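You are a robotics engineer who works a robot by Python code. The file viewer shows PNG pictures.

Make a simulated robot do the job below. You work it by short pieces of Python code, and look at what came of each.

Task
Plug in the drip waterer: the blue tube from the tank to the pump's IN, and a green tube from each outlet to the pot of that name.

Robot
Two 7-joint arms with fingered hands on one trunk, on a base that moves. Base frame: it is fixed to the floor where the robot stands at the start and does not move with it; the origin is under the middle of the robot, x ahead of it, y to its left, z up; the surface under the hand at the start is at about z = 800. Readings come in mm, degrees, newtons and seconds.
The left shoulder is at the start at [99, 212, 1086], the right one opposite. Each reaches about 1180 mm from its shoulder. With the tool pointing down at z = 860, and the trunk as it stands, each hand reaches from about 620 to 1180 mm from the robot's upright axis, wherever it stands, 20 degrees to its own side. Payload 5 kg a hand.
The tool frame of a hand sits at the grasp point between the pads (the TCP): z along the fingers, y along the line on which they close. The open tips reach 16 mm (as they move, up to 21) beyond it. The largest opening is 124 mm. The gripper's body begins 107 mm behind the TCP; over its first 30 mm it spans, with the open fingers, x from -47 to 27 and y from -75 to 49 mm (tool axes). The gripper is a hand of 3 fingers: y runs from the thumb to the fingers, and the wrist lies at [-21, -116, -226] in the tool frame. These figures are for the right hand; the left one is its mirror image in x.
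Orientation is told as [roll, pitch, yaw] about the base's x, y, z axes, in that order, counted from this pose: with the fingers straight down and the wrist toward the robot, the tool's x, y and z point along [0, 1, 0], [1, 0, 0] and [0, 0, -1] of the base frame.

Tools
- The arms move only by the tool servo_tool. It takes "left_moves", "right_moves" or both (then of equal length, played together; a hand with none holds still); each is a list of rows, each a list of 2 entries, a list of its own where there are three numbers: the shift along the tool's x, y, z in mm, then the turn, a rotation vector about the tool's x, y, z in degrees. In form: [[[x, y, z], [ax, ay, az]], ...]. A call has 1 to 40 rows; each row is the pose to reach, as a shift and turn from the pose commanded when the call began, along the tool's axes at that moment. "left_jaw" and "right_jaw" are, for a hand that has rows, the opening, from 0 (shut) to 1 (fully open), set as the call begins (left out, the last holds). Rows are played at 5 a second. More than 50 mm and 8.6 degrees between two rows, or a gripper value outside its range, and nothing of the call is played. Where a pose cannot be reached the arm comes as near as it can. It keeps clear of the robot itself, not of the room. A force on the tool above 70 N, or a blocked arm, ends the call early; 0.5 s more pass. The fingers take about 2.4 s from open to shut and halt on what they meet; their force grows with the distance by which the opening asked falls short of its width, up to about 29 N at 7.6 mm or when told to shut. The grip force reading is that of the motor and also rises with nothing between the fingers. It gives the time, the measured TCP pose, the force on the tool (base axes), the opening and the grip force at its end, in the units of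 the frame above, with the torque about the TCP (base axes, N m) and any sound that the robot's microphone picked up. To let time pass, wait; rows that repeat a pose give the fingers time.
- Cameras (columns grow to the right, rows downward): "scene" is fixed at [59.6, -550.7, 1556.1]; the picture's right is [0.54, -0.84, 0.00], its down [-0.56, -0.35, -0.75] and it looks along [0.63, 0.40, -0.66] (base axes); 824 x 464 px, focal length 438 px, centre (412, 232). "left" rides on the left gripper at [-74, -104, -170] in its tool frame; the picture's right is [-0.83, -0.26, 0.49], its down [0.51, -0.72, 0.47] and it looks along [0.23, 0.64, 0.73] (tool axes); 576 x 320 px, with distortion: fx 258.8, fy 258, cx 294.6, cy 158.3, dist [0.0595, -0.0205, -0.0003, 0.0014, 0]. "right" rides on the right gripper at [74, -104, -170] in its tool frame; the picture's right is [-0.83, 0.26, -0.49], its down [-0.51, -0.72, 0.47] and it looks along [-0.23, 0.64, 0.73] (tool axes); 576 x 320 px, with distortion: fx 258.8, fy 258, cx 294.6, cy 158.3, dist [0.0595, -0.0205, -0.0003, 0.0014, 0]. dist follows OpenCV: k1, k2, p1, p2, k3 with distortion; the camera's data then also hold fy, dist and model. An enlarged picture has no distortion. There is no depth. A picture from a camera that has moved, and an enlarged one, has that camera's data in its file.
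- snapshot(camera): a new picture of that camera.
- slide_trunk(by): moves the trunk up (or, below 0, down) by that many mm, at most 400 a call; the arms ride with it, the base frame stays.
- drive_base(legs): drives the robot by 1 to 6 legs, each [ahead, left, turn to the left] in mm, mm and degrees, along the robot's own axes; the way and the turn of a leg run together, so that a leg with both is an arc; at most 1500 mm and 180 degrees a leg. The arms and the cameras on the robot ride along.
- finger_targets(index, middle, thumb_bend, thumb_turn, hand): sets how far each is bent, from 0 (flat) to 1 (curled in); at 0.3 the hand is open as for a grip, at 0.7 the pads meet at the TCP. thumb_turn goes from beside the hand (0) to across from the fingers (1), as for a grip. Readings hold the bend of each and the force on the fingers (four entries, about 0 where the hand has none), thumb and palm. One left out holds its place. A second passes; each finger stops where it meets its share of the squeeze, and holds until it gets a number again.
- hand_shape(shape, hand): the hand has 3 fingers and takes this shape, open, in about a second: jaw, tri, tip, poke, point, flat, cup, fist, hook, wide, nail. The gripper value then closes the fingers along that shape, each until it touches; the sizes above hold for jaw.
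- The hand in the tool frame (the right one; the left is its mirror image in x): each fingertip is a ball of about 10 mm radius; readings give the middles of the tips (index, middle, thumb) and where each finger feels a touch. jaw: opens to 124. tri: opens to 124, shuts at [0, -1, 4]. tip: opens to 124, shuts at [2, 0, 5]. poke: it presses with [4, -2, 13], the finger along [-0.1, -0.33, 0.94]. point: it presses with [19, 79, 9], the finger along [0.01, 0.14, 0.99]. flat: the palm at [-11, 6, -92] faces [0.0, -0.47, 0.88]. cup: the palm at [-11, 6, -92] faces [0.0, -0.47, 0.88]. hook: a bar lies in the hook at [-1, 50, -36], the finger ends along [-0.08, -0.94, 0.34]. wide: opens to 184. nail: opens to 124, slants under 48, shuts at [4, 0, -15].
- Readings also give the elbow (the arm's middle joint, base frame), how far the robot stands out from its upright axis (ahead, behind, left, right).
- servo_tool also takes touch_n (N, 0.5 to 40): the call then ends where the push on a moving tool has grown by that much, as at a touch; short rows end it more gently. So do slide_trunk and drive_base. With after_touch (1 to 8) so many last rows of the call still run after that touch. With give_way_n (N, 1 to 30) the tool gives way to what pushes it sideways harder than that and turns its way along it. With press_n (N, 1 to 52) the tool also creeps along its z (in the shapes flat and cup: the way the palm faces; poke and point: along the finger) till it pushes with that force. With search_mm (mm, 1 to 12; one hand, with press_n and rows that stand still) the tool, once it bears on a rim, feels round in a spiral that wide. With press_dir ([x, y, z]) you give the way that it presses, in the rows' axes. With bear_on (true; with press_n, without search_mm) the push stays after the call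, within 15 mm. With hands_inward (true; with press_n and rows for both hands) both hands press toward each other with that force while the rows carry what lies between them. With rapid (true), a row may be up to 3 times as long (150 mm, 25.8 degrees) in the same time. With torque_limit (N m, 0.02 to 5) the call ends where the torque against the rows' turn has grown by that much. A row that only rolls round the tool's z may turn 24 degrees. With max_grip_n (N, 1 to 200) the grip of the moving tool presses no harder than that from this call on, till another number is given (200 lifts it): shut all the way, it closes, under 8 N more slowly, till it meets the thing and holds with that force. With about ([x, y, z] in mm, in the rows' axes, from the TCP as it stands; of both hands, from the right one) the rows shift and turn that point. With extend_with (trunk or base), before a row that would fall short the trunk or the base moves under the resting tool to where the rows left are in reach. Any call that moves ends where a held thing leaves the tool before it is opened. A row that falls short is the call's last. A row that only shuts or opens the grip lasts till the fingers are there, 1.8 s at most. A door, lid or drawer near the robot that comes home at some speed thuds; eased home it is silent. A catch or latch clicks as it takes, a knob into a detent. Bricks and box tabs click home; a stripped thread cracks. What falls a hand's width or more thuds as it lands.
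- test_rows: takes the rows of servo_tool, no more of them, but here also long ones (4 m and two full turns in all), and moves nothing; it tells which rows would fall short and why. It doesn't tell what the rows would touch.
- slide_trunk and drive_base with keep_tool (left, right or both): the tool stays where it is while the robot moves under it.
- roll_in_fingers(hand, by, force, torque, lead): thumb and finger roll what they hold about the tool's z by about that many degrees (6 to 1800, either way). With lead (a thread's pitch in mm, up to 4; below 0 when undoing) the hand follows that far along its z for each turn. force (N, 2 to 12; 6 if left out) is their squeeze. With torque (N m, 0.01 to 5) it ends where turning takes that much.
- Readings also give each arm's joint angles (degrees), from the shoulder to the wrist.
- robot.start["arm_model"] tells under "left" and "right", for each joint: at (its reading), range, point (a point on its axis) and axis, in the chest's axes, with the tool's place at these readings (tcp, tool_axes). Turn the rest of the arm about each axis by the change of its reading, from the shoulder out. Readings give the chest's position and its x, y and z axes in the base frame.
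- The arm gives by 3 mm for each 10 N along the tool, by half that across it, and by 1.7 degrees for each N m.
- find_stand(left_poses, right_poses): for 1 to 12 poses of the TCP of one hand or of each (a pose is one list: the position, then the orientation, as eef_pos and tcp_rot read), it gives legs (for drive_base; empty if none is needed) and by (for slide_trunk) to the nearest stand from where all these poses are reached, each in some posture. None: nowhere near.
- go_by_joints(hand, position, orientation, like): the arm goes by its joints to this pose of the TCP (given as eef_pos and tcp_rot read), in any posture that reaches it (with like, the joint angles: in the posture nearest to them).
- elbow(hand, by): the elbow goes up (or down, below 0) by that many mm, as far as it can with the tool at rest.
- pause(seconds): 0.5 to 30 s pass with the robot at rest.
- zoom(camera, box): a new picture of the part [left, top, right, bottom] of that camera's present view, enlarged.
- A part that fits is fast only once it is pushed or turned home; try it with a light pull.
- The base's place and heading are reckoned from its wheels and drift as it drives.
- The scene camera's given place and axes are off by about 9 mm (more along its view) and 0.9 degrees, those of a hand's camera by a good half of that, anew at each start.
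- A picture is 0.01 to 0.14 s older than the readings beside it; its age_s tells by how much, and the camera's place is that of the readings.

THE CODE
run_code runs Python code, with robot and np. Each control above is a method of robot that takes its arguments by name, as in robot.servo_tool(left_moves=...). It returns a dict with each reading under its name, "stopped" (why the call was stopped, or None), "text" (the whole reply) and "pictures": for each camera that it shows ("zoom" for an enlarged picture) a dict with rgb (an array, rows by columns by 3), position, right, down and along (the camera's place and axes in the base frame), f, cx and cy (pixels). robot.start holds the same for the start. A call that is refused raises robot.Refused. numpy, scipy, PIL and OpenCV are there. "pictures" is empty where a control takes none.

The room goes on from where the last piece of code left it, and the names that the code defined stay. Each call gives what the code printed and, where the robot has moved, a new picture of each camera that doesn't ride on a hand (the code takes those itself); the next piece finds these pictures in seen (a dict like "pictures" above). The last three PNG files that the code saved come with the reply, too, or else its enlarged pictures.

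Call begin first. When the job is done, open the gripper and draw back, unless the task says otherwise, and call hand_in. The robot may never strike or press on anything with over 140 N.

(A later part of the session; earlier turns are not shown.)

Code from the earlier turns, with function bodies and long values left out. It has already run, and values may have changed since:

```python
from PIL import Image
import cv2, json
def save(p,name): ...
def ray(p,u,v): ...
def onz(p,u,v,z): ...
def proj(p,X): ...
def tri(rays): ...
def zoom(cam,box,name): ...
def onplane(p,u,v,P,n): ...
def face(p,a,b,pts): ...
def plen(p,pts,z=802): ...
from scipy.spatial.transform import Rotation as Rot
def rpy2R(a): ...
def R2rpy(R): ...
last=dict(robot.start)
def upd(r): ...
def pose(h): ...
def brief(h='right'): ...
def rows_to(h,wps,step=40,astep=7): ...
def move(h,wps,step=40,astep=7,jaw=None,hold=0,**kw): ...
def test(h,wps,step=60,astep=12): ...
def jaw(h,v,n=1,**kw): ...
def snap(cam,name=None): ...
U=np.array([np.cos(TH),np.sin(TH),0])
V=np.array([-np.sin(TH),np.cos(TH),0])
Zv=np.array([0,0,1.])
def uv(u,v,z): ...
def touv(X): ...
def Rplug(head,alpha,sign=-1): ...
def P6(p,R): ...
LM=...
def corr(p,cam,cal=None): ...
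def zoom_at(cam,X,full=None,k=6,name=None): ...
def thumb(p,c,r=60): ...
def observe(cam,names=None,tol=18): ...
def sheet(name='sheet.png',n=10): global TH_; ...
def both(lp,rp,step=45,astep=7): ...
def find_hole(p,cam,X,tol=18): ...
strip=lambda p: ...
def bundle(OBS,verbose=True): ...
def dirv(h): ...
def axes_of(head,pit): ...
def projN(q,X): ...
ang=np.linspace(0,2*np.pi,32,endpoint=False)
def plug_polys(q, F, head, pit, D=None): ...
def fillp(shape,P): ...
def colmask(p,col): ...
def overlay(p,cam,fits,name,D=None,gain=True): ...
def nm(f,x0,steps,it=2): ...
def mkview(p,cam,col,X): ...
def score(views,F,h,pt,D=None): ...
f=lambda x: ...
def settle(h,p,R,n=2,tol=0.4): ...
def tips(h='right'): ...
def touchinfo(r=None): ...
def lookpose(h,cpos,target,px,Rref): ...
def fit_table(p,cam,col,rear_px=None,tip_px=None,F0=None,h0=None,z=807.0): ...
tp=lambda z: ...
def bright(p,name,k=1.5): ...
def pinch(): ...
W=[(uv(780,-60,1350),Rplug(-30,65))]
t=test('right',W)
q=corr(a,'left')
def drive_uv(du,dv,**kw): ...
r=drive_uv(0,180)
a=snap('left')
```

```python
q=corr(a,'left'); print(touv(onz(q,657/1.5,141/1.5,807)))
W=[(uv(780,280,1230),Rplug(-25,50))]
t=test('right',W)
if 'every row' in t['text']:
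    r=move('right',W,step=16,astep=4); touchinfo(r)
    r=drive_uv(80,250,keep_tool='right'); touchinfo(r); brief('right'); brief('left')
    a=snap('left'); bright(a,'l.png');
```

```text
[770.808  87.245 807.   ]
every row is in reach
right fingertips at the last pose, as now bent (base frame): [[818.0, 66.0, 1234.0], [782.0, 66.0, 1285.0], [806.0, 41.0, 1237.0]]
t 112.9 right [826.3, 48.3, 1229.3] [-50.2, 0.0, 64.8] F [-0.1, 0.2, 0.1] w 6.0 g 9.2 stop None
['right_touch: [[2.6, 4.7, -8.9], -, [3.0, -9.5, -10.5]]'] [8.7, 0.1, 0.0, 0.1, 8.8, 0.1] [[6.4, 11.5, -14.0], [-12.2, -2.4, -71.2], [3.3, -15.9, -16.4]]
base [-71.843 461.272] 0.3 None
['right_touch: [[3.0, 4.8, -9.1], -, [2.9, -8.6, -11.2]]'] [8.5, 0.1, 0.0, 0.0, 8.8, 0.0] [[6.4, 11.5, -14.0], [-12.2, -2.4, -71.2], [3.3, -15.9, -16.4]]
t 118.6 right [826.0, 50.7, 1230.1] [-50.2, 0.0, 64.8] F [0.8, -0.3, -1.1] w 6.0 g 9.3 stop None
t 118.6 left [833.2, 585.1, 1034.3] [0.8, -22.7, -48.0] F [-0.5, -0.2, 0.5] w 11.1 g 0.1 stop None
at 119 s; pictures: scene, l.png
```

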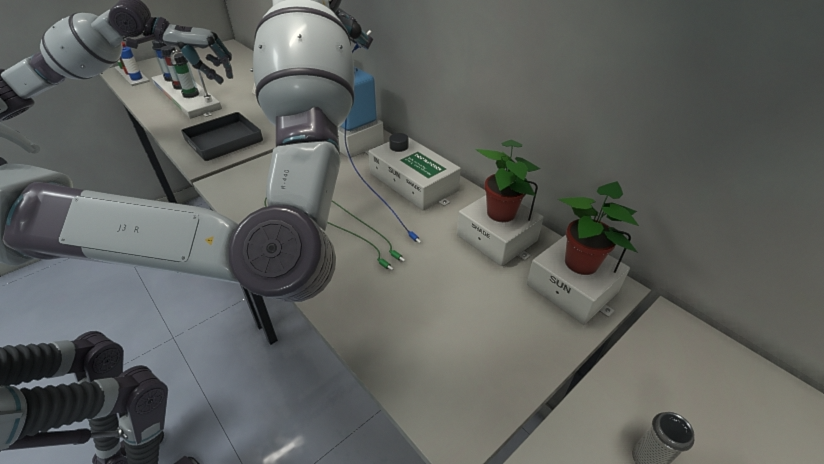

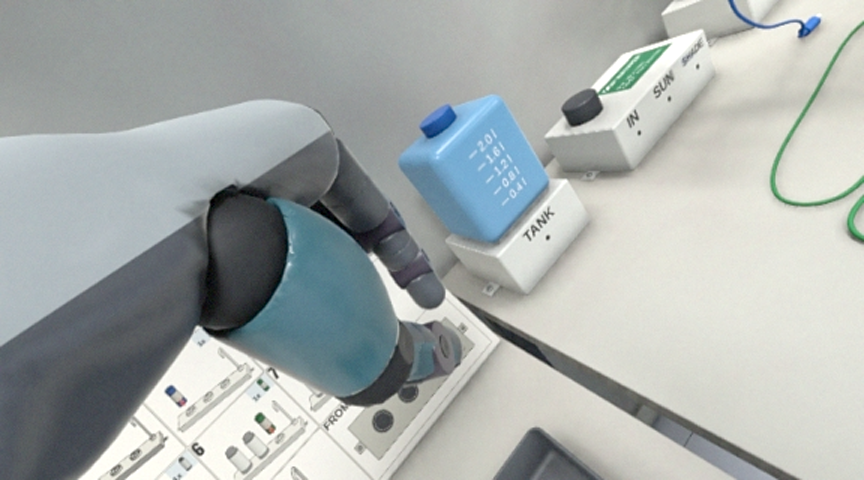

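```python
W=[(uv(775,430,1100),Rplug(-20,35)),(uv(775,560,930),Rplug(-16.2,20)),(uv(775,575,850),Rplug(-16.2,20))]
t=test('right',W+[(uv(845,581,830),Rplug(-16.2,20))])
if 'every row' in t['text']:
    r=move('right',W,step=16,astep=4); touchinfo(r)
    a=snap('left'); bright(a,'l.png'); bright(snap('right'),'r.png'); bright(zoom_at('left',pinch(),a,k=5),'z1.png')
    print(last['right_joint angles'],touv(np.array(last['right_elbow'])))
```

```text
every row is in reach
right fingertips at the last pose, as now bent (base frame): [[966.0, 336.0, 841.0], [959.0, 323.0, 901.0], [960.0, 309.0, 844.0]]
t 125.6 right [903.4, 335.3, 849.0] [-20.0, 0.2, 73.8] F [-0.8, -0.8, -0.3] w 6.0 g 9.0 stop None
['right_touch: [[2.0, 5.7, -8.1], -, [3.0, -8.9, -11.4]]'] [8.7, 0.1, 0.0, 0.0, 8.8, 0.0] [[6.4, 11.5, -14.0], [-12.2, -2.4, -71.2], [3.3, -15.9, -16.4]]
[87.9, 39.6, -53.6, 93.6, 69.7, -62.7, -38.4] [465.333 103.743 980.8  ]
at 128 s; pictures: scene, l.png, r.png, z1.png
```

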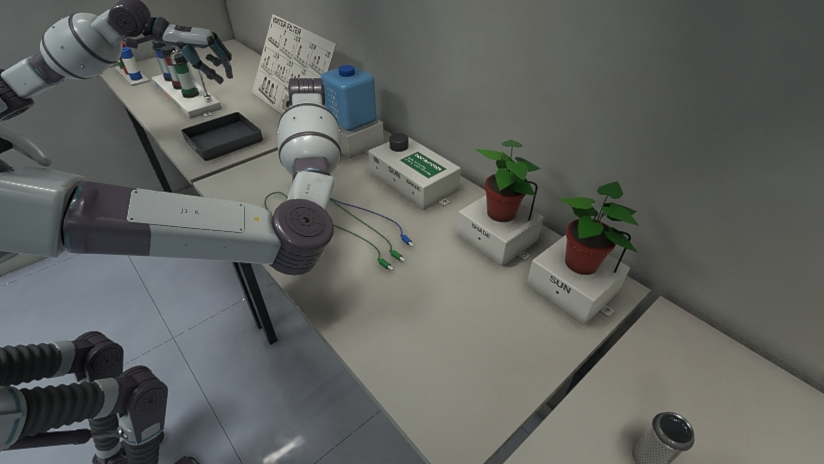

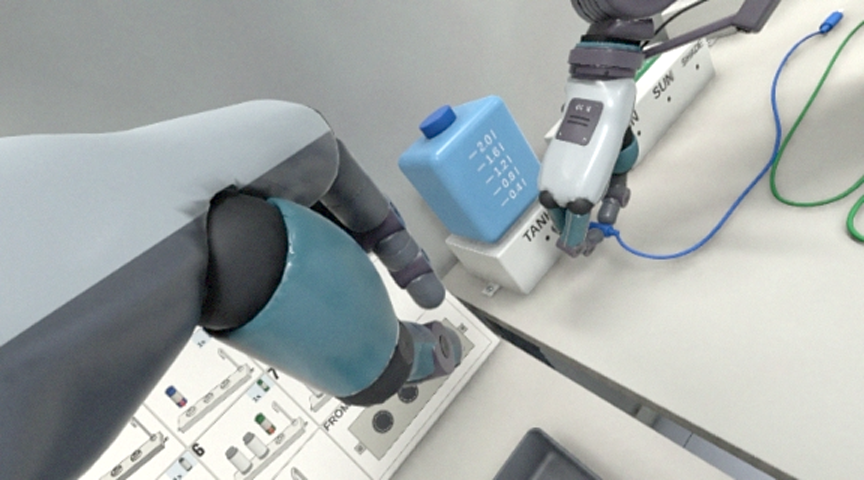

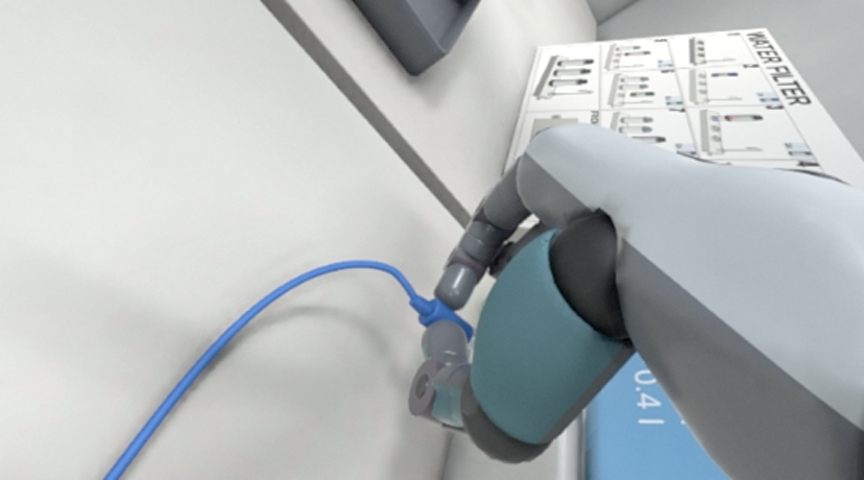

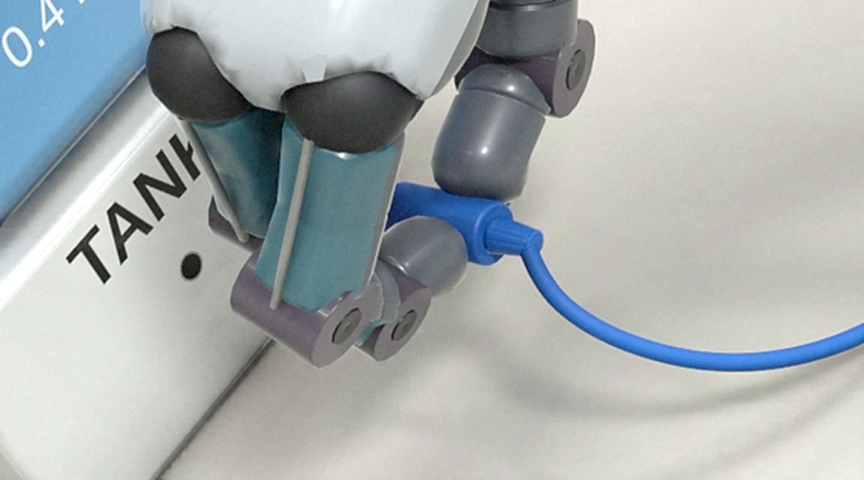

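```python
pa1=zoom_at('left',pinch()+U*25,k=5)
def look_left(cuvz,target,px=(400,130),ref=(0,-25,-20),go=True):
    lp,lR=lookpose('left',uv(*cuvz),target,px,rpy2R(ref)); print('left tcp uv',touv(lp),R2rpy(lR))
    t=robot.test_rows(left_moves=rows_to('left',[(lp,lR)],60,12))
    if 'every row' not in t['text']: print(t['text']); return False
    if go: move('left',[(lp,lR)],step=35,astep=6)
    return True
tg=pinch()+U*25
if look_left((400,590,1090),tg):
    a=snap('left'); bright(a,'l.png'); pa2=zoom_at('left',tg,a,k=6); bright(pa2,'z1.png')
```

```text
left tcp uv [559.005 686.87  985.404] [  5.419 -24.641 -13.996]
t 129.8 left [729.5, 503.8, 984.8] [5.5, -24.7, -13.8] F [0.3, -0.4, 0.1] w 11.1 g 0.0 stop None
at 130 s; pictures: scene, l.png, z1.png
```

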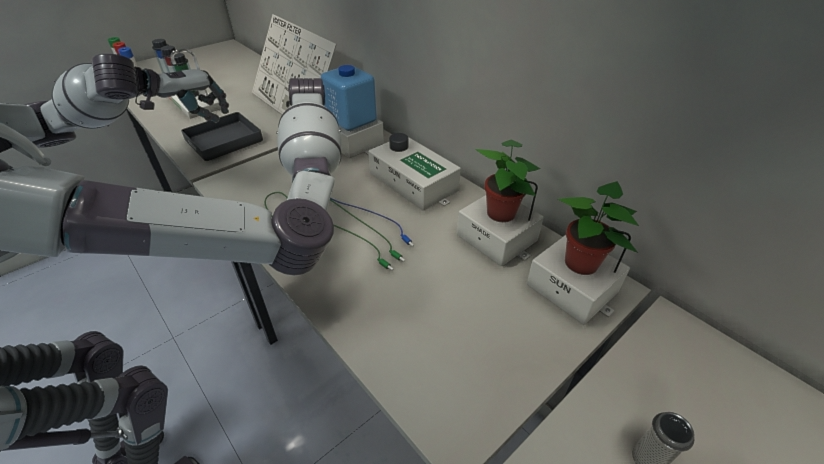

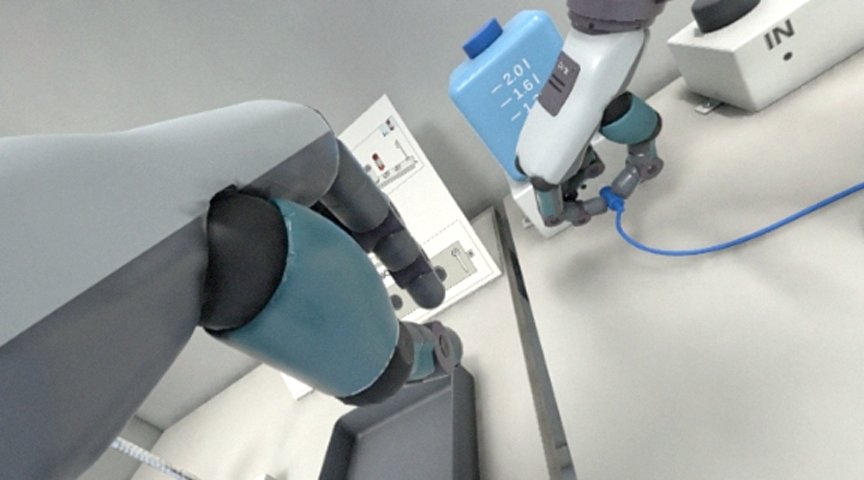

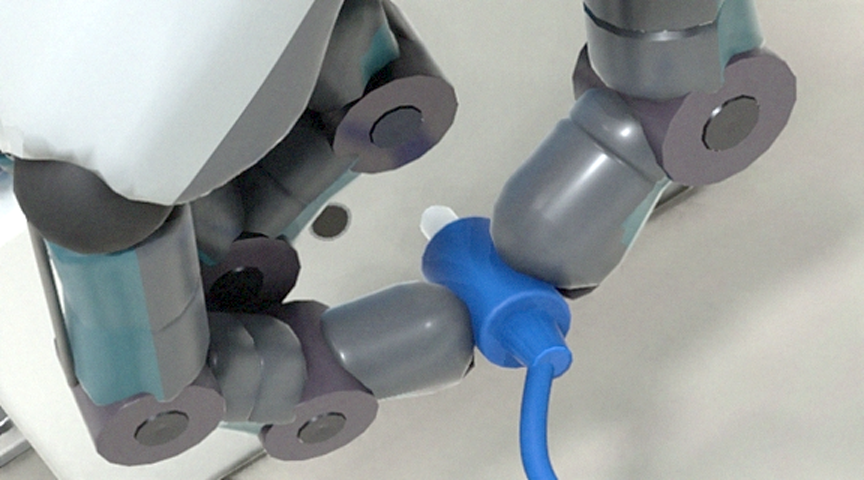

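```python
def colmask(p,col):
    im=np.asarray(p['rgb']).astype(np.float32); im=cv2.GaussianBlur(im,(0,0),0.8); R_,G,B=im[...,0],im[...,1],im[...,2]; s=im.sum(2)+15
    v=(B-np.maximum(R_,G))/s if col=='b' else (G-np.maximum(R_,B))/s
    cm=np.clip((v-0.045)/0.08,0,1)
    g=im.mean(2); ref=np.percentile(g,92)
    br=np.clip((g/ref-0.42)/0.12,0,1); br=cv2.morphologyEx(br,cv2.MORPH_OPEN,np.ones((3,3)))
    near=cv2.dilate((cm>0.5).astype(np.uint8),np.ones((5,5)))>0
    br=np.where(near,cv2.dilate(br,np.ones((5,5))),br)
    return cm-(1-cm)*(0.12+0.88*br)
def fit_held(pl,col,F0,h0,p0,pr=None,verbose=True):
    # pl: left pictures, pr: right picture (gets its own small offset)
    vs=[mkview(p,'left',col,F0) for p in pl]
    f=lambda x:score(vs,x[:3],x[3],x[4])
    best=None
    for dz in [0]:
        x,s=nm(f,list(F0)+[h0,p0],[3,3,3,6,6],3)
    if pr is not None:
        vr=[mkview(pr,'right',col,F0)]; q=vr[0][0]
        off=lambda y:q['right']*y[5]+q['down']*y[6]
        g=lambda y:score(vs,y[:3],y[3],y[4])+score(vr,y[:3]+off(y),y[3],y[4])+0.5*(y[5]**2+y[6]**2)
        o,_=nm(lambda o:g(np.r_[x,o]),[0,0],[3,3],2)
        y,s=nm(g,np.r_[x,o],[1,1,1,3,3,1,1],3); x=y[:5]; o=off(y)
    else: o=np.zeros(3)
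    if verbose: print('F uv',touv(x[:3]),'head %.1f pitch %.1f'%(x[3],x[4]),'score %.0f'%s,'right off',o)
    return x[:3],x[3],x[4],o
pr=zoom_at('right',pinch(),k=3)
F,h_,p_,o=fit_held([pa1,pa2],'b',pinch()+U*17,-16,0,pr)
def crop(im,p,cam,X,w=300,h=220):
    c=proj(corr(p,cam),X)*1.5; im=cv2.copyMakeBorder(im,h,h,w,w,cv2.BORDER_CONSTANT); x,y=int(c[0])+w,int(c[1])+h
    return im[y-h//2*1:y+h//2*1,x-w//2:x+w//2]
def show(items,name='fit.png',w=400,h=320):
    ims=[crop(overlay(p,cam,[fit],None),p,cam,fit[0]-dirv(fit[1])*5,w,h) for p,cam,fit in items]
    Image.fromarray(np.hstack(ims)).save(name)
show([(pa1,'left',(F,h_,p_)),(pa2,'left',(F,h_,p_)),(pr,'right',(F+o,h_,p_))])
hs=[find_hole(p,'left',LM['TANK'],25) for p in (pa1,pa2)]; print(hs)
H,res=tri([ray(corr(p,'left'),*k[1]) for p,k in zip((pa1,pa2),hs)]); print('hole uv',touv(H),res,'prior',touv(LM['TANK']))
P,R=pose('right'); print('F in tool',R.T@(F-P),'dir in tool',R.T@axes_of(h_,p_)[0])
```

```text
F uv [779.333 570.36  860.974] head -16.8 pitch 5.2 score -910 right off [-0.863 -0.83  -1.588]
[(np.float64(1.8351652327341854), array([186.054, 187.664]), np.float64(47.89251445976775), np.float64(7.865132872187525)), (np.float64(2.9294468116668773), array([220.949, 148.201]), np.float64(40.9435085480962), np.float64(8.286902453572697))]
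hole uv [847.851 583.95  842.749] [0.4452892879193853, 0.4452892879195715] prior [855.904 581.301 838.257]
F in tool [-9.361 -2.896 -8.25 ] dir in tool [-0.967 -0.009  0.256]
at 130 s; pictures: fit.png
```

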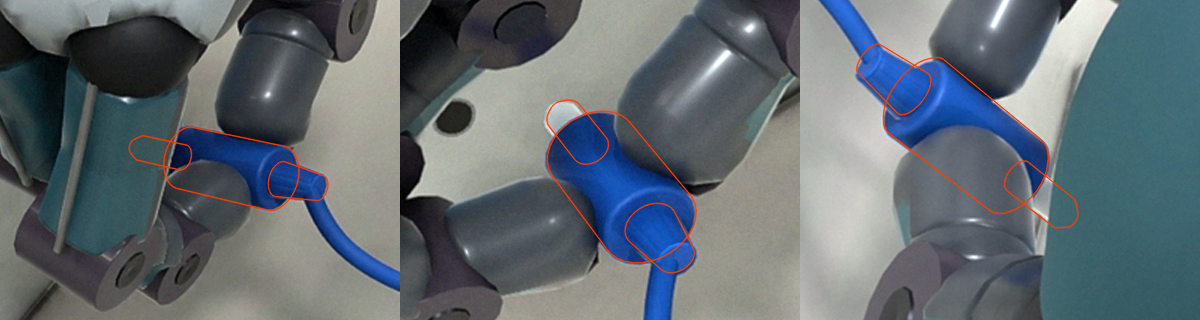

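```python
q2=corr(pa2,'left'); q1=corr(pa1,'left')
P,R=pose('right')
Ft=R.T@(F-P)
def tool(X): return R.T@(X-P)
for nm_,px1,px2 in [('idx PIP',(346,324),(161,428)),('idx DIP',(405,324),(322,428)),('thumb IP',(575,68),(730,123))]:
    X,res=tri([ray(q1,px1[0]/1.5,px1[1]/1.5),ray(q2,px2[0]/1.5,px2[1]/1.5)]); print(nm_,tool(X),res)
for xx in [0,-3]:
  for nm_,px2 in [('mid PIP',(238,285)),('mid DIP',(397,126))]:
    print(nm_,tool(onplane(q2,px2[0]/1.5,px2[1]/1.5,P+R[:,0]*xx,R[:,0])))
for nm_,px1 in [('idx PIP far',(240,290)),('mid PIP far',(213,212))]:
    pass
print(Ft)
```

```text
idx PIP [ -2.783  50.698 -30.002] [6.232579896165811, 6.2325798961658885]
idx DIP [-5.836 30.261 -3.152] [6.521898578284274, 6.521898578284382]
thumb IP [-10.237 -48.381  -9.442] [6.911907677738572, 6.911907677738685]
mid PIP [ -0.     29.012 -43.896]
mid DIP [ -0.     -3.437 -54.543]
mid PIP [ -3.     29.159 -40.458]
mid DIP [ -3.     -3.663 -51.227]
[-9.361 -2.896 -8.25 ]
at 130 s; pictures: none, as the robot has not moved
```

```python
HN=-16.2
def frame(h,p): return np.array(axes_of(h,p)).T
def plug_to(cur,tgt,step=12,astep=4,**kw):
    F0,h0,p0=cur;F1,h1,p1=tgt; dR=frame(h1,p1)@frame(h0,p0).T
    P,R=pose('right'); return move('right',[(F1+dR@(P-F0),dR@R)],step=step,astep=astep,**kw)
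def fit_one(p,col,cur,pr=None,sig=1.5):
    F0,h0,p0=cur; vs=[mkview(p,'left',col,F0)]; w=F0-vs[0][0]['position']; w/=np.linalg.norm(w)
    f=lambda x:score(vs,x[:3],x[3],x[4])+2*(((x[:3]-F0)@w)/0.5)**2+0.15*(x[4]-p0)**2+0.02*(x[3]-h0)**2
    x,s=nm(f,list(F0)+[h0,p0],[2,2,2,4,4],3); print('F uv',touv(x[:3]),'shift',touv(x[:3]-F0),'head %.1f pitch %.1f score %.0f'%(x[3],x[4],s))
    return x[:3],x[3],x[4]
# hole on the ray of the standing left camera
o_,d_=ray(corr(pa2,'left'),*hs[1][1]); H=o_+d_*((H-o_)@d_); print(touv(H))
cur=(F,h_,p_); tgt=(H-U*24,HN,0)
plug_to(cur,tgt); touchinfo()
pa3=zoom_at('left',H-U*15,k=6); pr=zoom_at('right',pinch(),k=3)
cur=fit_one(pa3,'b',tgt)
def showH(p,cur,H,name='fit.png'):
    im=overlay(p,'left',[cur],None); q=corr(p,'left')
    ring=np.outer(np.cos(ang),V)+np.outer(np.sin(ang),Zv)
    cv2.polylines(im,[np.round((projN(q,H+ring*3.8)*1.5-0.5)*16).astype(np.int32)],True,(255,255,0),1,cv2.LINE_AA,4)
    c1=crop(im,p,'left',H-U*15,300,300); raw=crop(bright(p,None),p,'left',H-U*15,300,300)
    Image.fromarray(cv2.resize(np.hstack([c1,raw]),None,fx=2,fy=2,interpolation=cv2.INTER_CUBIC)).save(name)
showH(pa3,cur,H)
```

```text
[847.652 584.102 842.381]
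t 131.3 right [949.8, 336.8, 832.4] [-14.8, -0.4, 74.1] F [-0.4, -0.3, 0.4] w 6.0 g 8.9 stop None
['right_touch: [[1.1, 5.4, -7.9], -, [3.4, -9.2, -11.2]]'] [8.6, 0.0, 0.1, 0.0, 8.8, 0.1] [[6.4, 11.5, -14.0], [-12.2, -2.4, -71.2], [3.3, -15.9, -16.4]]
F uv [823.582 585.051 842.259] shift [-0.07   0.949 -0.121] head -16.6 pitch 3.0 score -352
at 132 s; pictures: scene, fit.png
```

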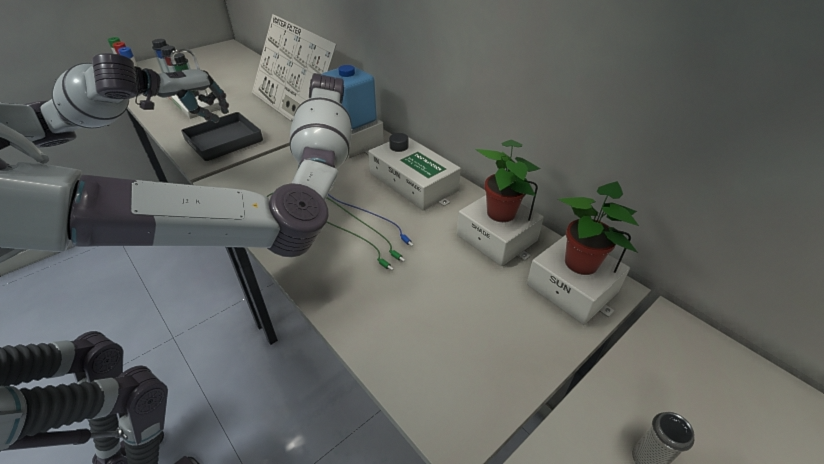

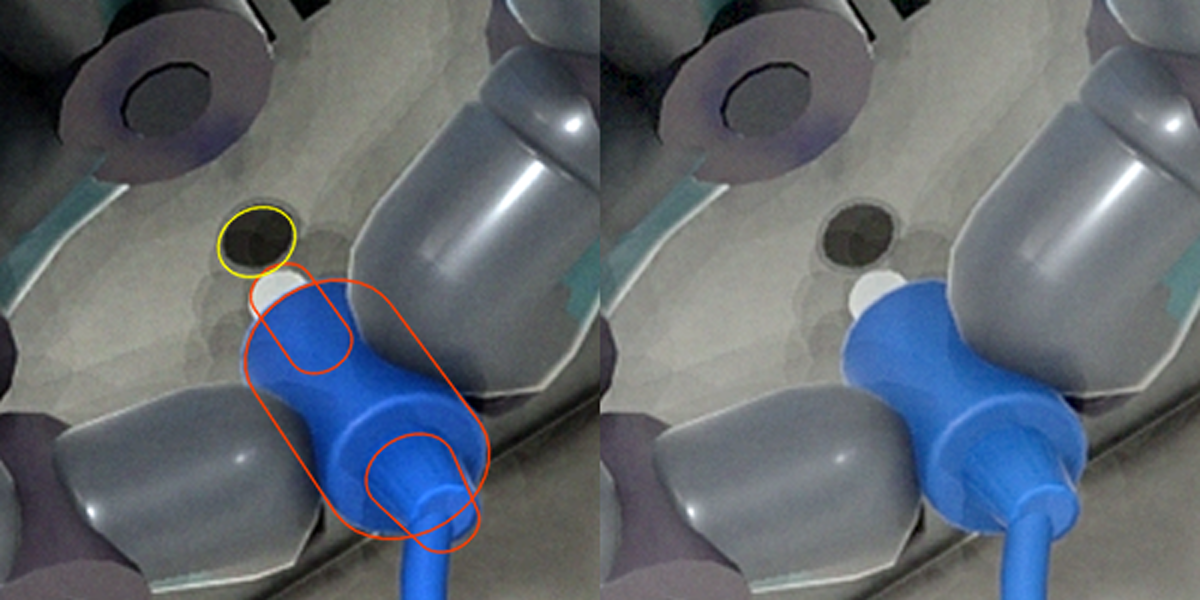

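```python
def rel(d,step=5,**kw):
    P,R=pose('right'); return move('right',[(P+np.asarray(d,float),None)],step=step,**kw)
def FU(): 
    f=np.array(last.get('right_mean force',last['right_ft_force'])) if 'right_mean force' in last['text'] else np.array(last['right_ft_force'])
    return np.array([f@U,f@V,f[2]])
P0,_=pose('right')
rel(-V*1.2+U*5)
r=rel(U*12,step=1,touch_n=3); touchinfo(); print('moved',touv(pose('right')[0]-P0),FU())
def lookH(H,name='fit.png',back=12,w=300):
    p=zoom_at('left',H-U*back,k=6); im=crop(bright(p,None),p,'left',H-U*back,w,w); im=cv2.resize(im,(600,600),interpolation=cv2.INTER_CUBIC)
    p2=zoom_at('right',pinch(),k=3); im2=crop(bright(p2,None),p2,'right',pinch(),400,400); im2=cv2.resize(im2,(600,600),interpolation=cv2.INTER_CUBIC)
    Image.fromarray(np.hstack([im,im2])).save(name); return p
pa4=lookH(H)
```

```text
t 133.0 right [953.1, 333.6, 830.8] [-14.8, -0.3, 74.3] F [0.9, -0.1, 0.4] w 6.3 g 8.5 stop None
t 136.1 right [964.1, 333.3, 831.6] [-14.8, -0.2, 74.5] F [-1.3, 0.5, 0.1] w 5.4 g 14.9 stop stopped in row 12 (right hand): the force on the tool changed by as much as was asked; the commanded pose now lies on the row's line, as far along as the tool got
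['right_touch: [[1.5, 3.6, -6.9], -, [-0.6, -9.7, -8.4]]'] [14.0, 0.0, 0.0, 0.0, 14.2, 0.1] [[6.4, 11.5, -14.0], [-12.2, -2.4, -71.2], [3.5, -17.0, -17.2]]
moved [14.709  0.629 -0.8  ] [-1.388  0.117  0.1  ]
at 137 s; pictures: scene, fit.png
```

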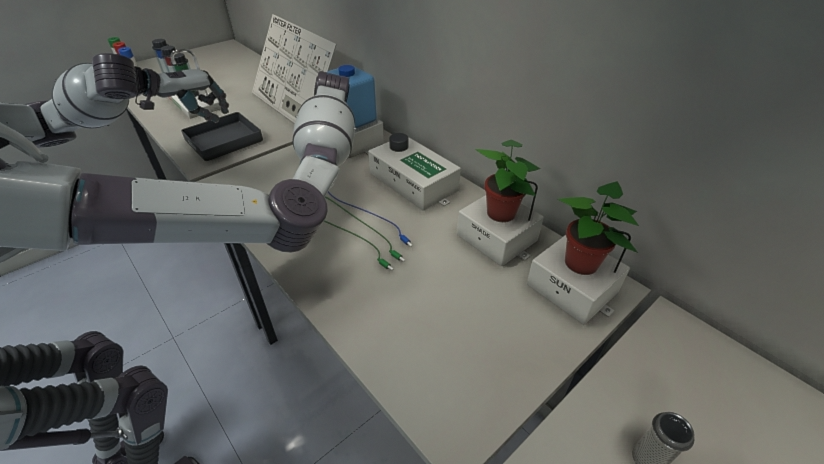

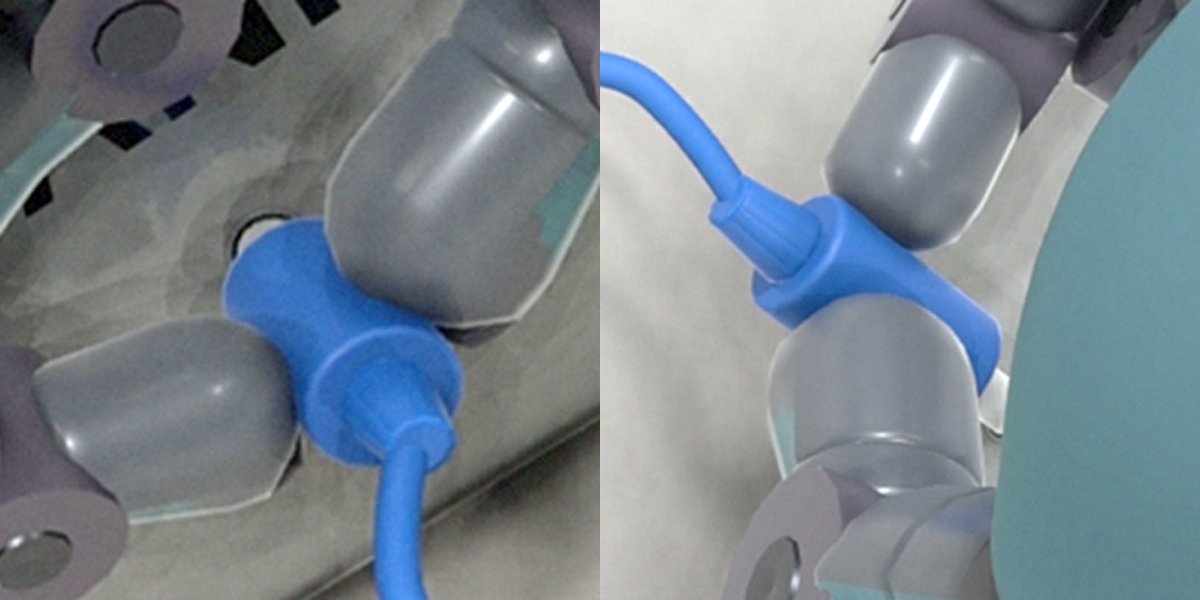

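```python
r=rel(U*4,step=0.7,touch_n=7,hold=2); touchinfo(); print('moved',touv(pose('right')[0]-P0),FU())
print([l for l in r['text'].split('\n') if not l.startswith(('left','right'))])
pa4=lookH(H)
```

```text
t 138.4 right [966.4, 330.7, 831.8] [-14.9, -0.1, 74.6] F [-3.7, -0.4, 0.1] w 5.1 g 20.3 stop None
['right_touch: [[2.9, 4.5, -6.5], [-26.0, 30.3, -35.9], [1.7, -9.2, -7.9]]'] [16.2, 1.4, 0.0, 0.0, 18.0, 0.1] [[7.0, 11.5, -13.6], [-12.2, -2.4, -71.2], [4.1, -17.1, -16.1]]
moved [17.643 -1.227 -0.6  ] [-3.794 -0.956  0.1  ]
['clock: 138.4', 'trunk travel left (down, up): [-371.0, 192.0]', 'robot x, y, heading: [59.6, 462.9, 0.3]', 'stands out: [939.0, 280.0, 568.0, 541.0]', 'chest position: [124.4, 464.0, 1187.4]', 'chest axes: [[0.8534, 0.0014, -0.5213], [-0.0016, 1.0, 0.0], [0.5213, 0.0008, 0.8534]]']
at 138 s; pictures: scene, fit.png
```

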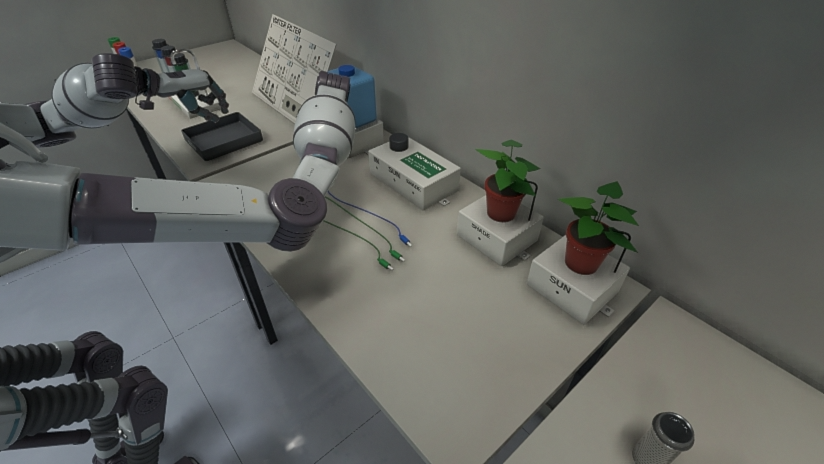

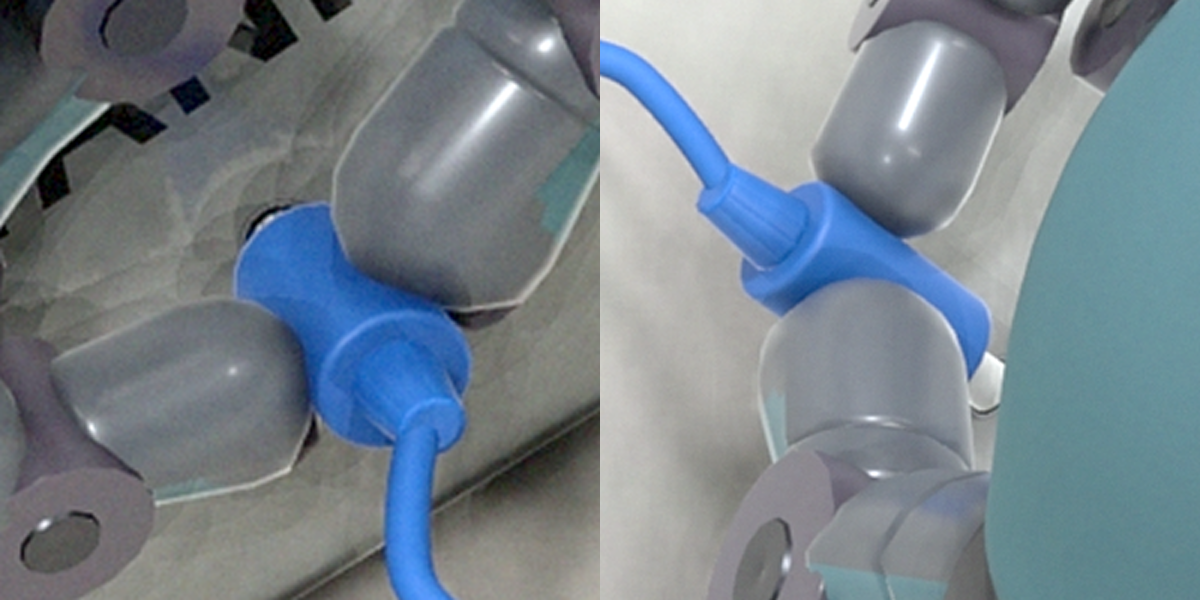

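```python
def swivel(deg,pt=(2.5,-2,-7),n=None,**kw):
    # raises alpha by deg, about the pinch point
    P,R=pose('right'); ax=np.cross(U,Zv)  # stem-up sense
    Rn=Rot.from_rotvec(ax*np.radians(deg)).as_matrix()@R; rv=np.degrees(Rot.from_matrix(R.T@Rn).as_rotvec())
    n=n or int(np.ceil(abs(deg)/1.5))
    rows=[[[0,0,0],(rv*(i+1)/n).tolist()] for i in range(n)]; rows+=[rows[-1]]*2
    r=upd(robot.servo_tool(right_moves=rows,about=list(pt),**kw)); brief(); return r
r=jaw('right',0.0,4,max_grip_n=7); touchinfo()
r=swivel(9); touchinfo(); print(FU(),last['right_wrist_torque'])
pa4=lookH(H)
```

```text
t 139.6 right [966.6, 331.2, 831.5] [-14.9, -0.2, 74.6] F [-4.1, 0.0, -1.1] w 6.2 g 7.8 stop None
['right_touch: [[2.4, 3.4, -7.7], [-26.5, 28.4, -34.6], [1.8, -9.2, -9.4]]'] [8.0, 1.4, 0.1, 0.0, 8.6, 0.1] [[6.0, 11.9, -14.3], [-12.2, -2.4, -71.2], [3.0, -16.9, -15.5]]
t 141.3 right [968.5, 331.7, 833.5] [-23.8, 0.1, 74.5] F [-0.4, -0.3, 0.2] w 6.6 g 3.2 stop None
['right_touch: [[1.6, 4.9, -7.6], -, [2.1, -9.7, -8.5]]'] [3.8, 0.1, 0.0, 0.1, 4.6, 0.1] [[6.0, 11.9, -14.3], [-12.1, -3.8, -64.9], [3.4, -16.9, -14.2]]
[-0.251 -0.354 -0.45 ] [-0.02, -0.01, 0.01]
at 141 s; pictures: scene, fit.png
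```

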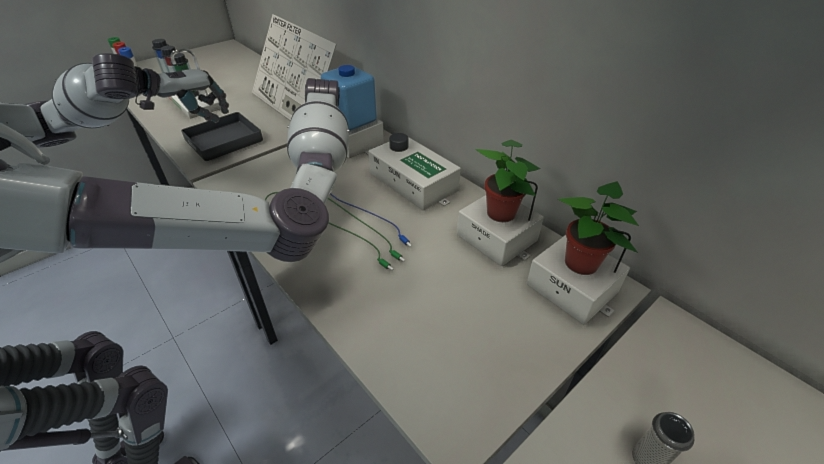

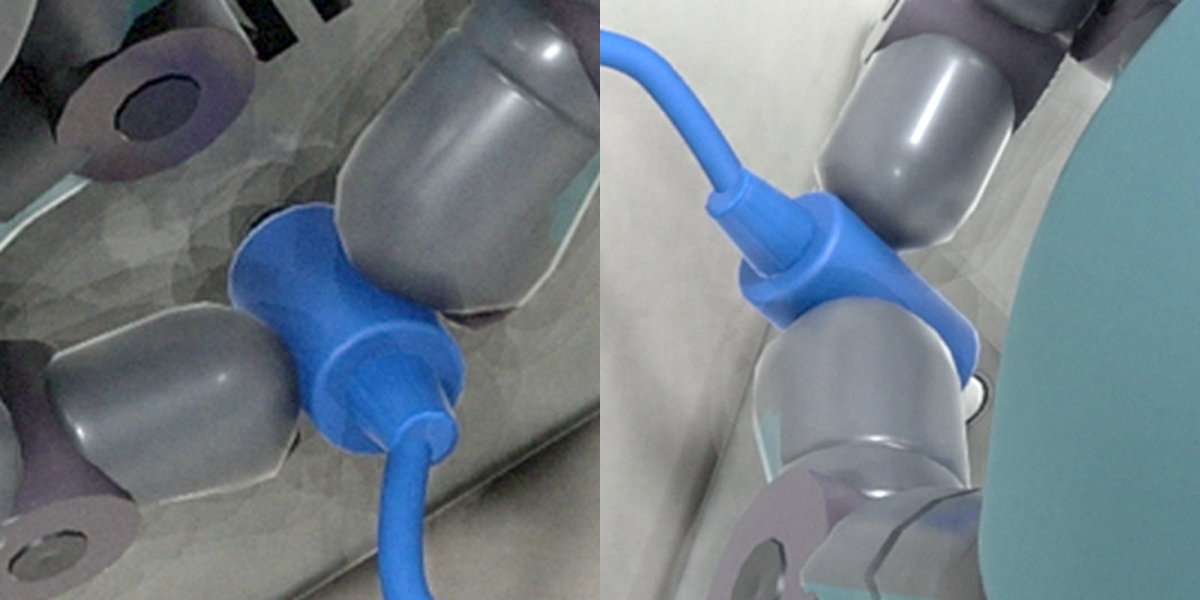

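```python
r=swivel(9); touchinfo(); print(FU(),last['right_wrist_torque'])
r=jaw('right',0.0,5,max_grip_n=30); touchinfo()
def extra(r): print([l for l in r['text'].split('\n') if not l.startswith(('left','right','chest','trunk','robot x','stands','clock'))])
P1,_=pose('right')
for i in range(4):
    r=rel(U*2,step=0.7,touch_n=8,hold=2); touchinfo(); print('moved',touv(pose('right')[0]-P1),FU()); extra(r)
    if FU()[0]<-9 or r['stopped']: break
pa4=lookH(H)
```

```text
t 143.0 right [969.0, 329.1, 834.0] [-32.4, 0.2, 74.3] F [0.7, 0.2, 1.3] w 6.7 g 3.1 stop None
['right_touch: [[1.4, 4.7, -8.3], -, [0.5, -9.1, -8.4]]'] [4.8, 0.1, 0.0, 0.0, 4.3, 0.1] [[6.0, 11.9, -14.3], [-12.1, -3.8, -64.9], [2.7, -16.6, -16.4]]
[0.603 0.113 1.09 ] [0.01, -0.01, 0.01]
t 144.5 right [967.0, 329.6, 832.8] [-32.4, 0.2, 74.2] F [-1.6, -0.6, 1.2] w 4.5 g 18.9 stop None
['right_touch: [[0.2, 4.4, -5.9], -, [-3.2, -9.8, -5.4]]'] [21.7, 0.0, 0.0, 0.0, 22.7, 0.0] [[6.0, 11.9, -14.3], [-12.2, -2.3, -71.5], [2.3, -17.4, -16.4]]
t 145.7 right [967.0, 329.6, 833.2] [-32.4, 0.2, 74.2] F [-5.9, -1.9, 0.4] w 3.5 g 28.4 stop None
['right_touch: [[2.3, 4.3, -5.9], -, [-1.6, -10.6, -5.0]]'] [25.9, 0.0, 0.1, 0.0, 28.6, 0.0] [[8.0, 10.8, -13.8], [-11.8, -1.8, -71.7], [2.5, -17.0, -14.6]]
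moved [0.  0.  0.4] [-4.903 -3.018  0.67 ]
[]
t 146.9 right [969.2, 329.8, 835.8] [-32.4, 0.2, 74.3] F [-6.9, -1.6, 2.0] w 3.6 g 28.8 stop None
['right_touch: [[4.3, 4.5, -5.9], -, [0.1, -9.6, -4.6]]'] [24.5, 0.1, 0.0, 0.1, 28.4, 0.0] [[8.0, 10.8, -13.8], [-11.8, -1.8, -71.7], [3.5, -16.7, -15.2]]
moved [2.057 0.806 3.   ] [-7.161 -3.705  2.5  ]
[]
t 148.1 right [970.7, 329.9, 835.2] [-32.5, 0.2, 74.3] F [-7.8, -0.1, 4.8] w 4.8 g 28.3 stop None
['right_touch: [[4.9, 3.5, -5.9], -, [2.4, -9.8, -5.5]]'] [26.1, 0.1, 0.0, 0.0, 27.1, 0.0] [[6.0, 11.0, -13.2], [-11.8, -1.8, -71.7], [4.5, -16.6, -15.9]]
moved [3.469 1.32  2.4  ] [-7.642 -2.658  4.78 ]
[]
t 149.3 right [972.0, 329.0, 837.7] [-32.7, 0.3, 74.4] F [-9.7, 0.7, 5.0] w 5.2 g 29.0 stop None
['right_touch: [[7.2, 3.8, -4.7], -, [4.6, -8.2, -6.9]]'] [25.3, 0.1, 0.0, 0.0, 28.1, 0.1] [[6.0, 11.0, -13.2], [-11.8, -1.8, -71.7], [5.2, -15.3, -16.6]]
moved [4.969 0.819 4.9  ] [-10.831  -2.397   5.74 ]
[]
at 149 s; pictures: scene, fit.png
```

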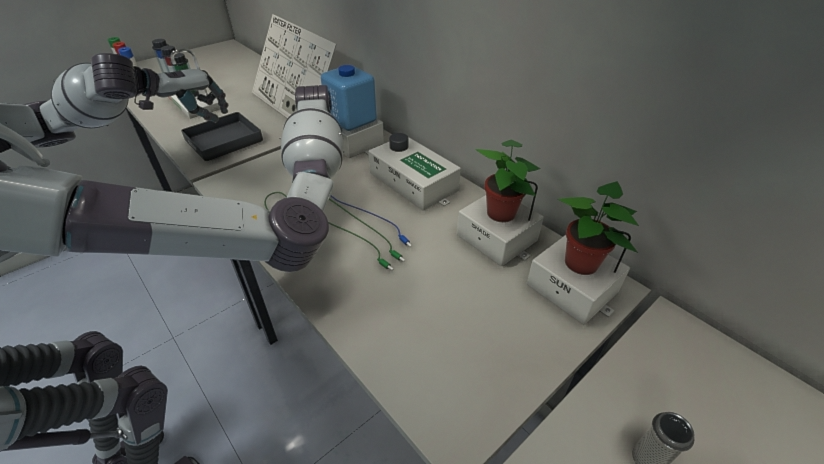

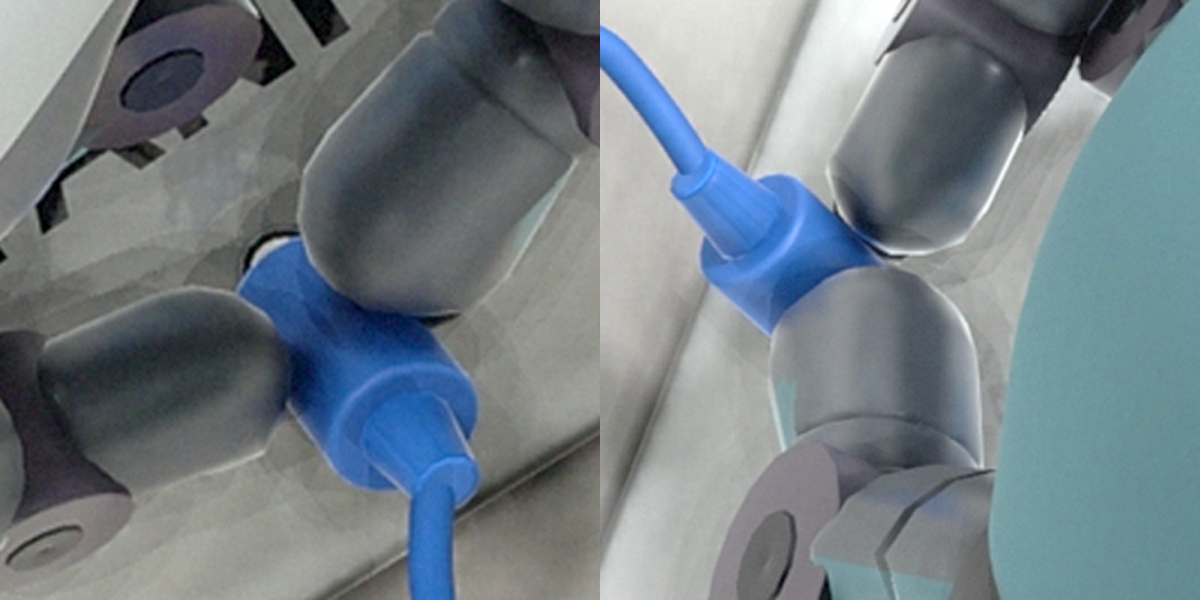

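```python
r=jaw('right',0.0,6,max_grip_n=7); touchinfo(); print(FU())
r=rel(-U*1.0,hold=3); touchinfo(); print(FU())
pa4=lookH(H)
```

```text
t 150.6 right [974.4, 328.5, 837.2] [-32.5, 0.2, 74.2] F [-6.3, 0.1, 6.4] w 6.4 g 7.5 stop None
['right_touch: [[6.4, 4.9, -4.4], -, [4.9, -8.7, -6.9]]'] [7.3, 0.1, 0.0, 0.1, 10.6, 0.0] [[6.0, 11.0, -13.2], [-11.8, -1.8, -71.7], [3.7, -15.1, -17.0]]
[-8.361 -2.117  6.86 ]
t 151.5 right [974.4, 328.4, 837.3] [-32.5, 0.2, 74.2] F [-3.3, -1.4, 6.6] w 5.9 g 7.0 stop None
['right_touch: [[5.9, 4.0, -5.7], -, [4.9, -9.6, -7.3]]'] [6.2, 0.0, 0.0, 0.0, 9.1, 0.1] [[6.0, 11.0, -13.2], [-11.8, -1.8, -71.7], [3.7, -15.1, -17.0]]
[-2.755 -1.342  6.94 ]
at 152 s; pictures: scene, fit.png
```

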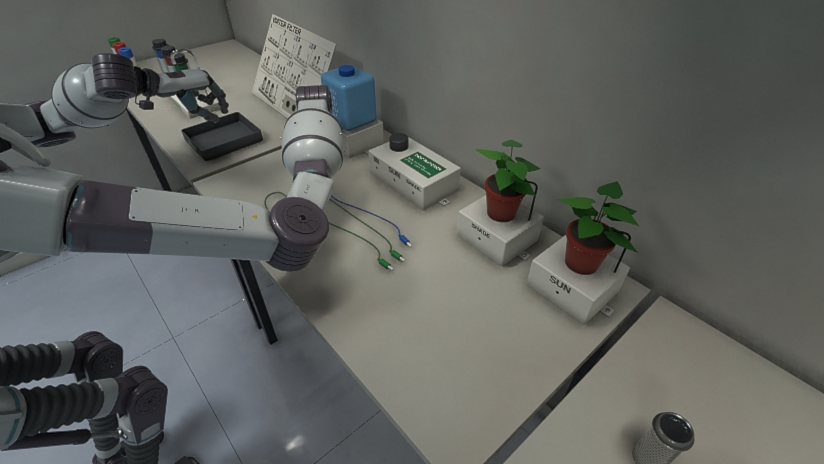

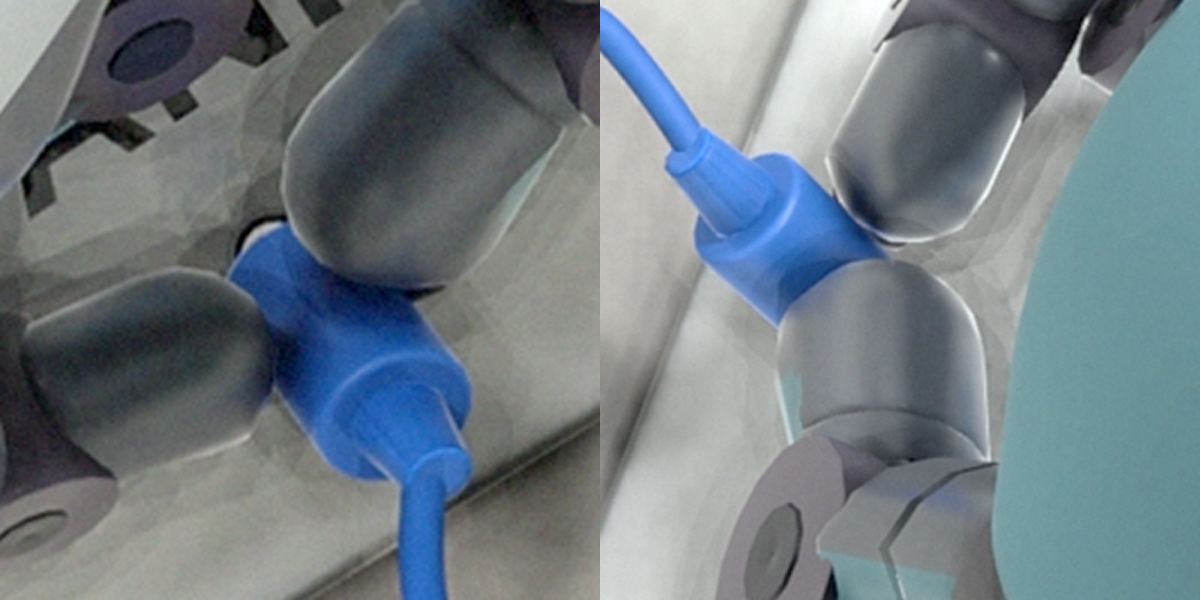

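```python
for i in range(5):
    f=FU()
    if f[2]<0.8 and abs(f[1])<0.8: break
    d=Zv*np.clip(f[2]*0.3,-1.5,1.5)+V*np.clip(f[1]*0.3,-0.7,0.7)
    r=rel(d,hold=3); touchinfo(); print(FU())
pa4=lookH(H)
```

```text
t 152.4 right [974.3, 328.4, 837.4] [-32.5, 0.2, 74.2] F [-1.7, -0.5, 5.7] w 5.8 g 7.4 stop None
['right_touch: [[6.6, 5.0, -5.6], -, [5.1, -9.6, -6.6]]'] [6.2, 0.0, 0.0, 0.0, 8.4, 0.0] [[6.0, 11.0, -13.2], [-11.8, -1.8, -71.7], [3.7, -15.1, -17.0]]
[-2.411 -1.377  5.22 ]
t 153.3 right [974.4, 328.4, 837.7] [-32.5, 0.2, 74.2] F [-2.9, 0.4, 2.5] w 5.8 g 6.9 stop None
['right_touch: [[7.5, 5.0, -5.2], -, [5.5, -8.7, -7.1]]'] [5.9, 0.0, 0.0, 0.0, 7.5, 0.0] [[6.0, 11.0, -13.2], [-11.8, -1.8, -71.7], [3.7, -15.1, -17.0]]
[-2.524 -0.379  2.29 ]
t 154.2 right [973.6, 328.8, 837.1] [-32.5, 0.3, 74.2] F [-2.1, 0.6, 2.5] w 5.8 g 7.1 stop None
['right_touch: [[7.0, 5.4, -4.9], -, [5.5, -8.7, -6.7]]'] [5.8, 0.0, 0.1, 0.0, 7.4, 0.1] [[6.0, 11.0, -13.2], [-11.8, -1.8, -71.7], [3.7, -15.1, -17.0]]
[-2.681 -0.487  2.26 ]
t 155.1 right [974.6, 328.4, 838.8] [-32.5, 0.3, 74.2] F [-3.4, 0.2, 1.6] w 5.8 g 6.7 stop None
['right_touch: [[7.7, 5.0, -4.7], -, [6.2, -8.1, -5.7]]'] [5.6, 0.1, 0.1, 0.0, 6.6, 0.0] [[6.0, 11.2, -14.8], [-11.8, -1.8, -71.7], [3.6, -16.2, -16.5]]
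[-2.748 -0.361  1.62 ]
t 156.0 right [974.6, 328.4, 838.9] [-32.5, 0.3, 74.2] F [-2.8, 0.3, 1.6] w 5.8 g 6.7 stop None
['right_touch: [[7.8, 5.2, -4.9], -, [5.7, -8.4, -6.3]]'] [5.5, 0.1, 0.1, 0.0, 6.7, 0.0] [[6.0, 11.2, -14.8], [-11.8, -1.8, -71.7], [3.6, -16.2, -16.5]]
[-2.993 -0.557  1.47 ]
at 156 s; pictures: scene, fit.png
```

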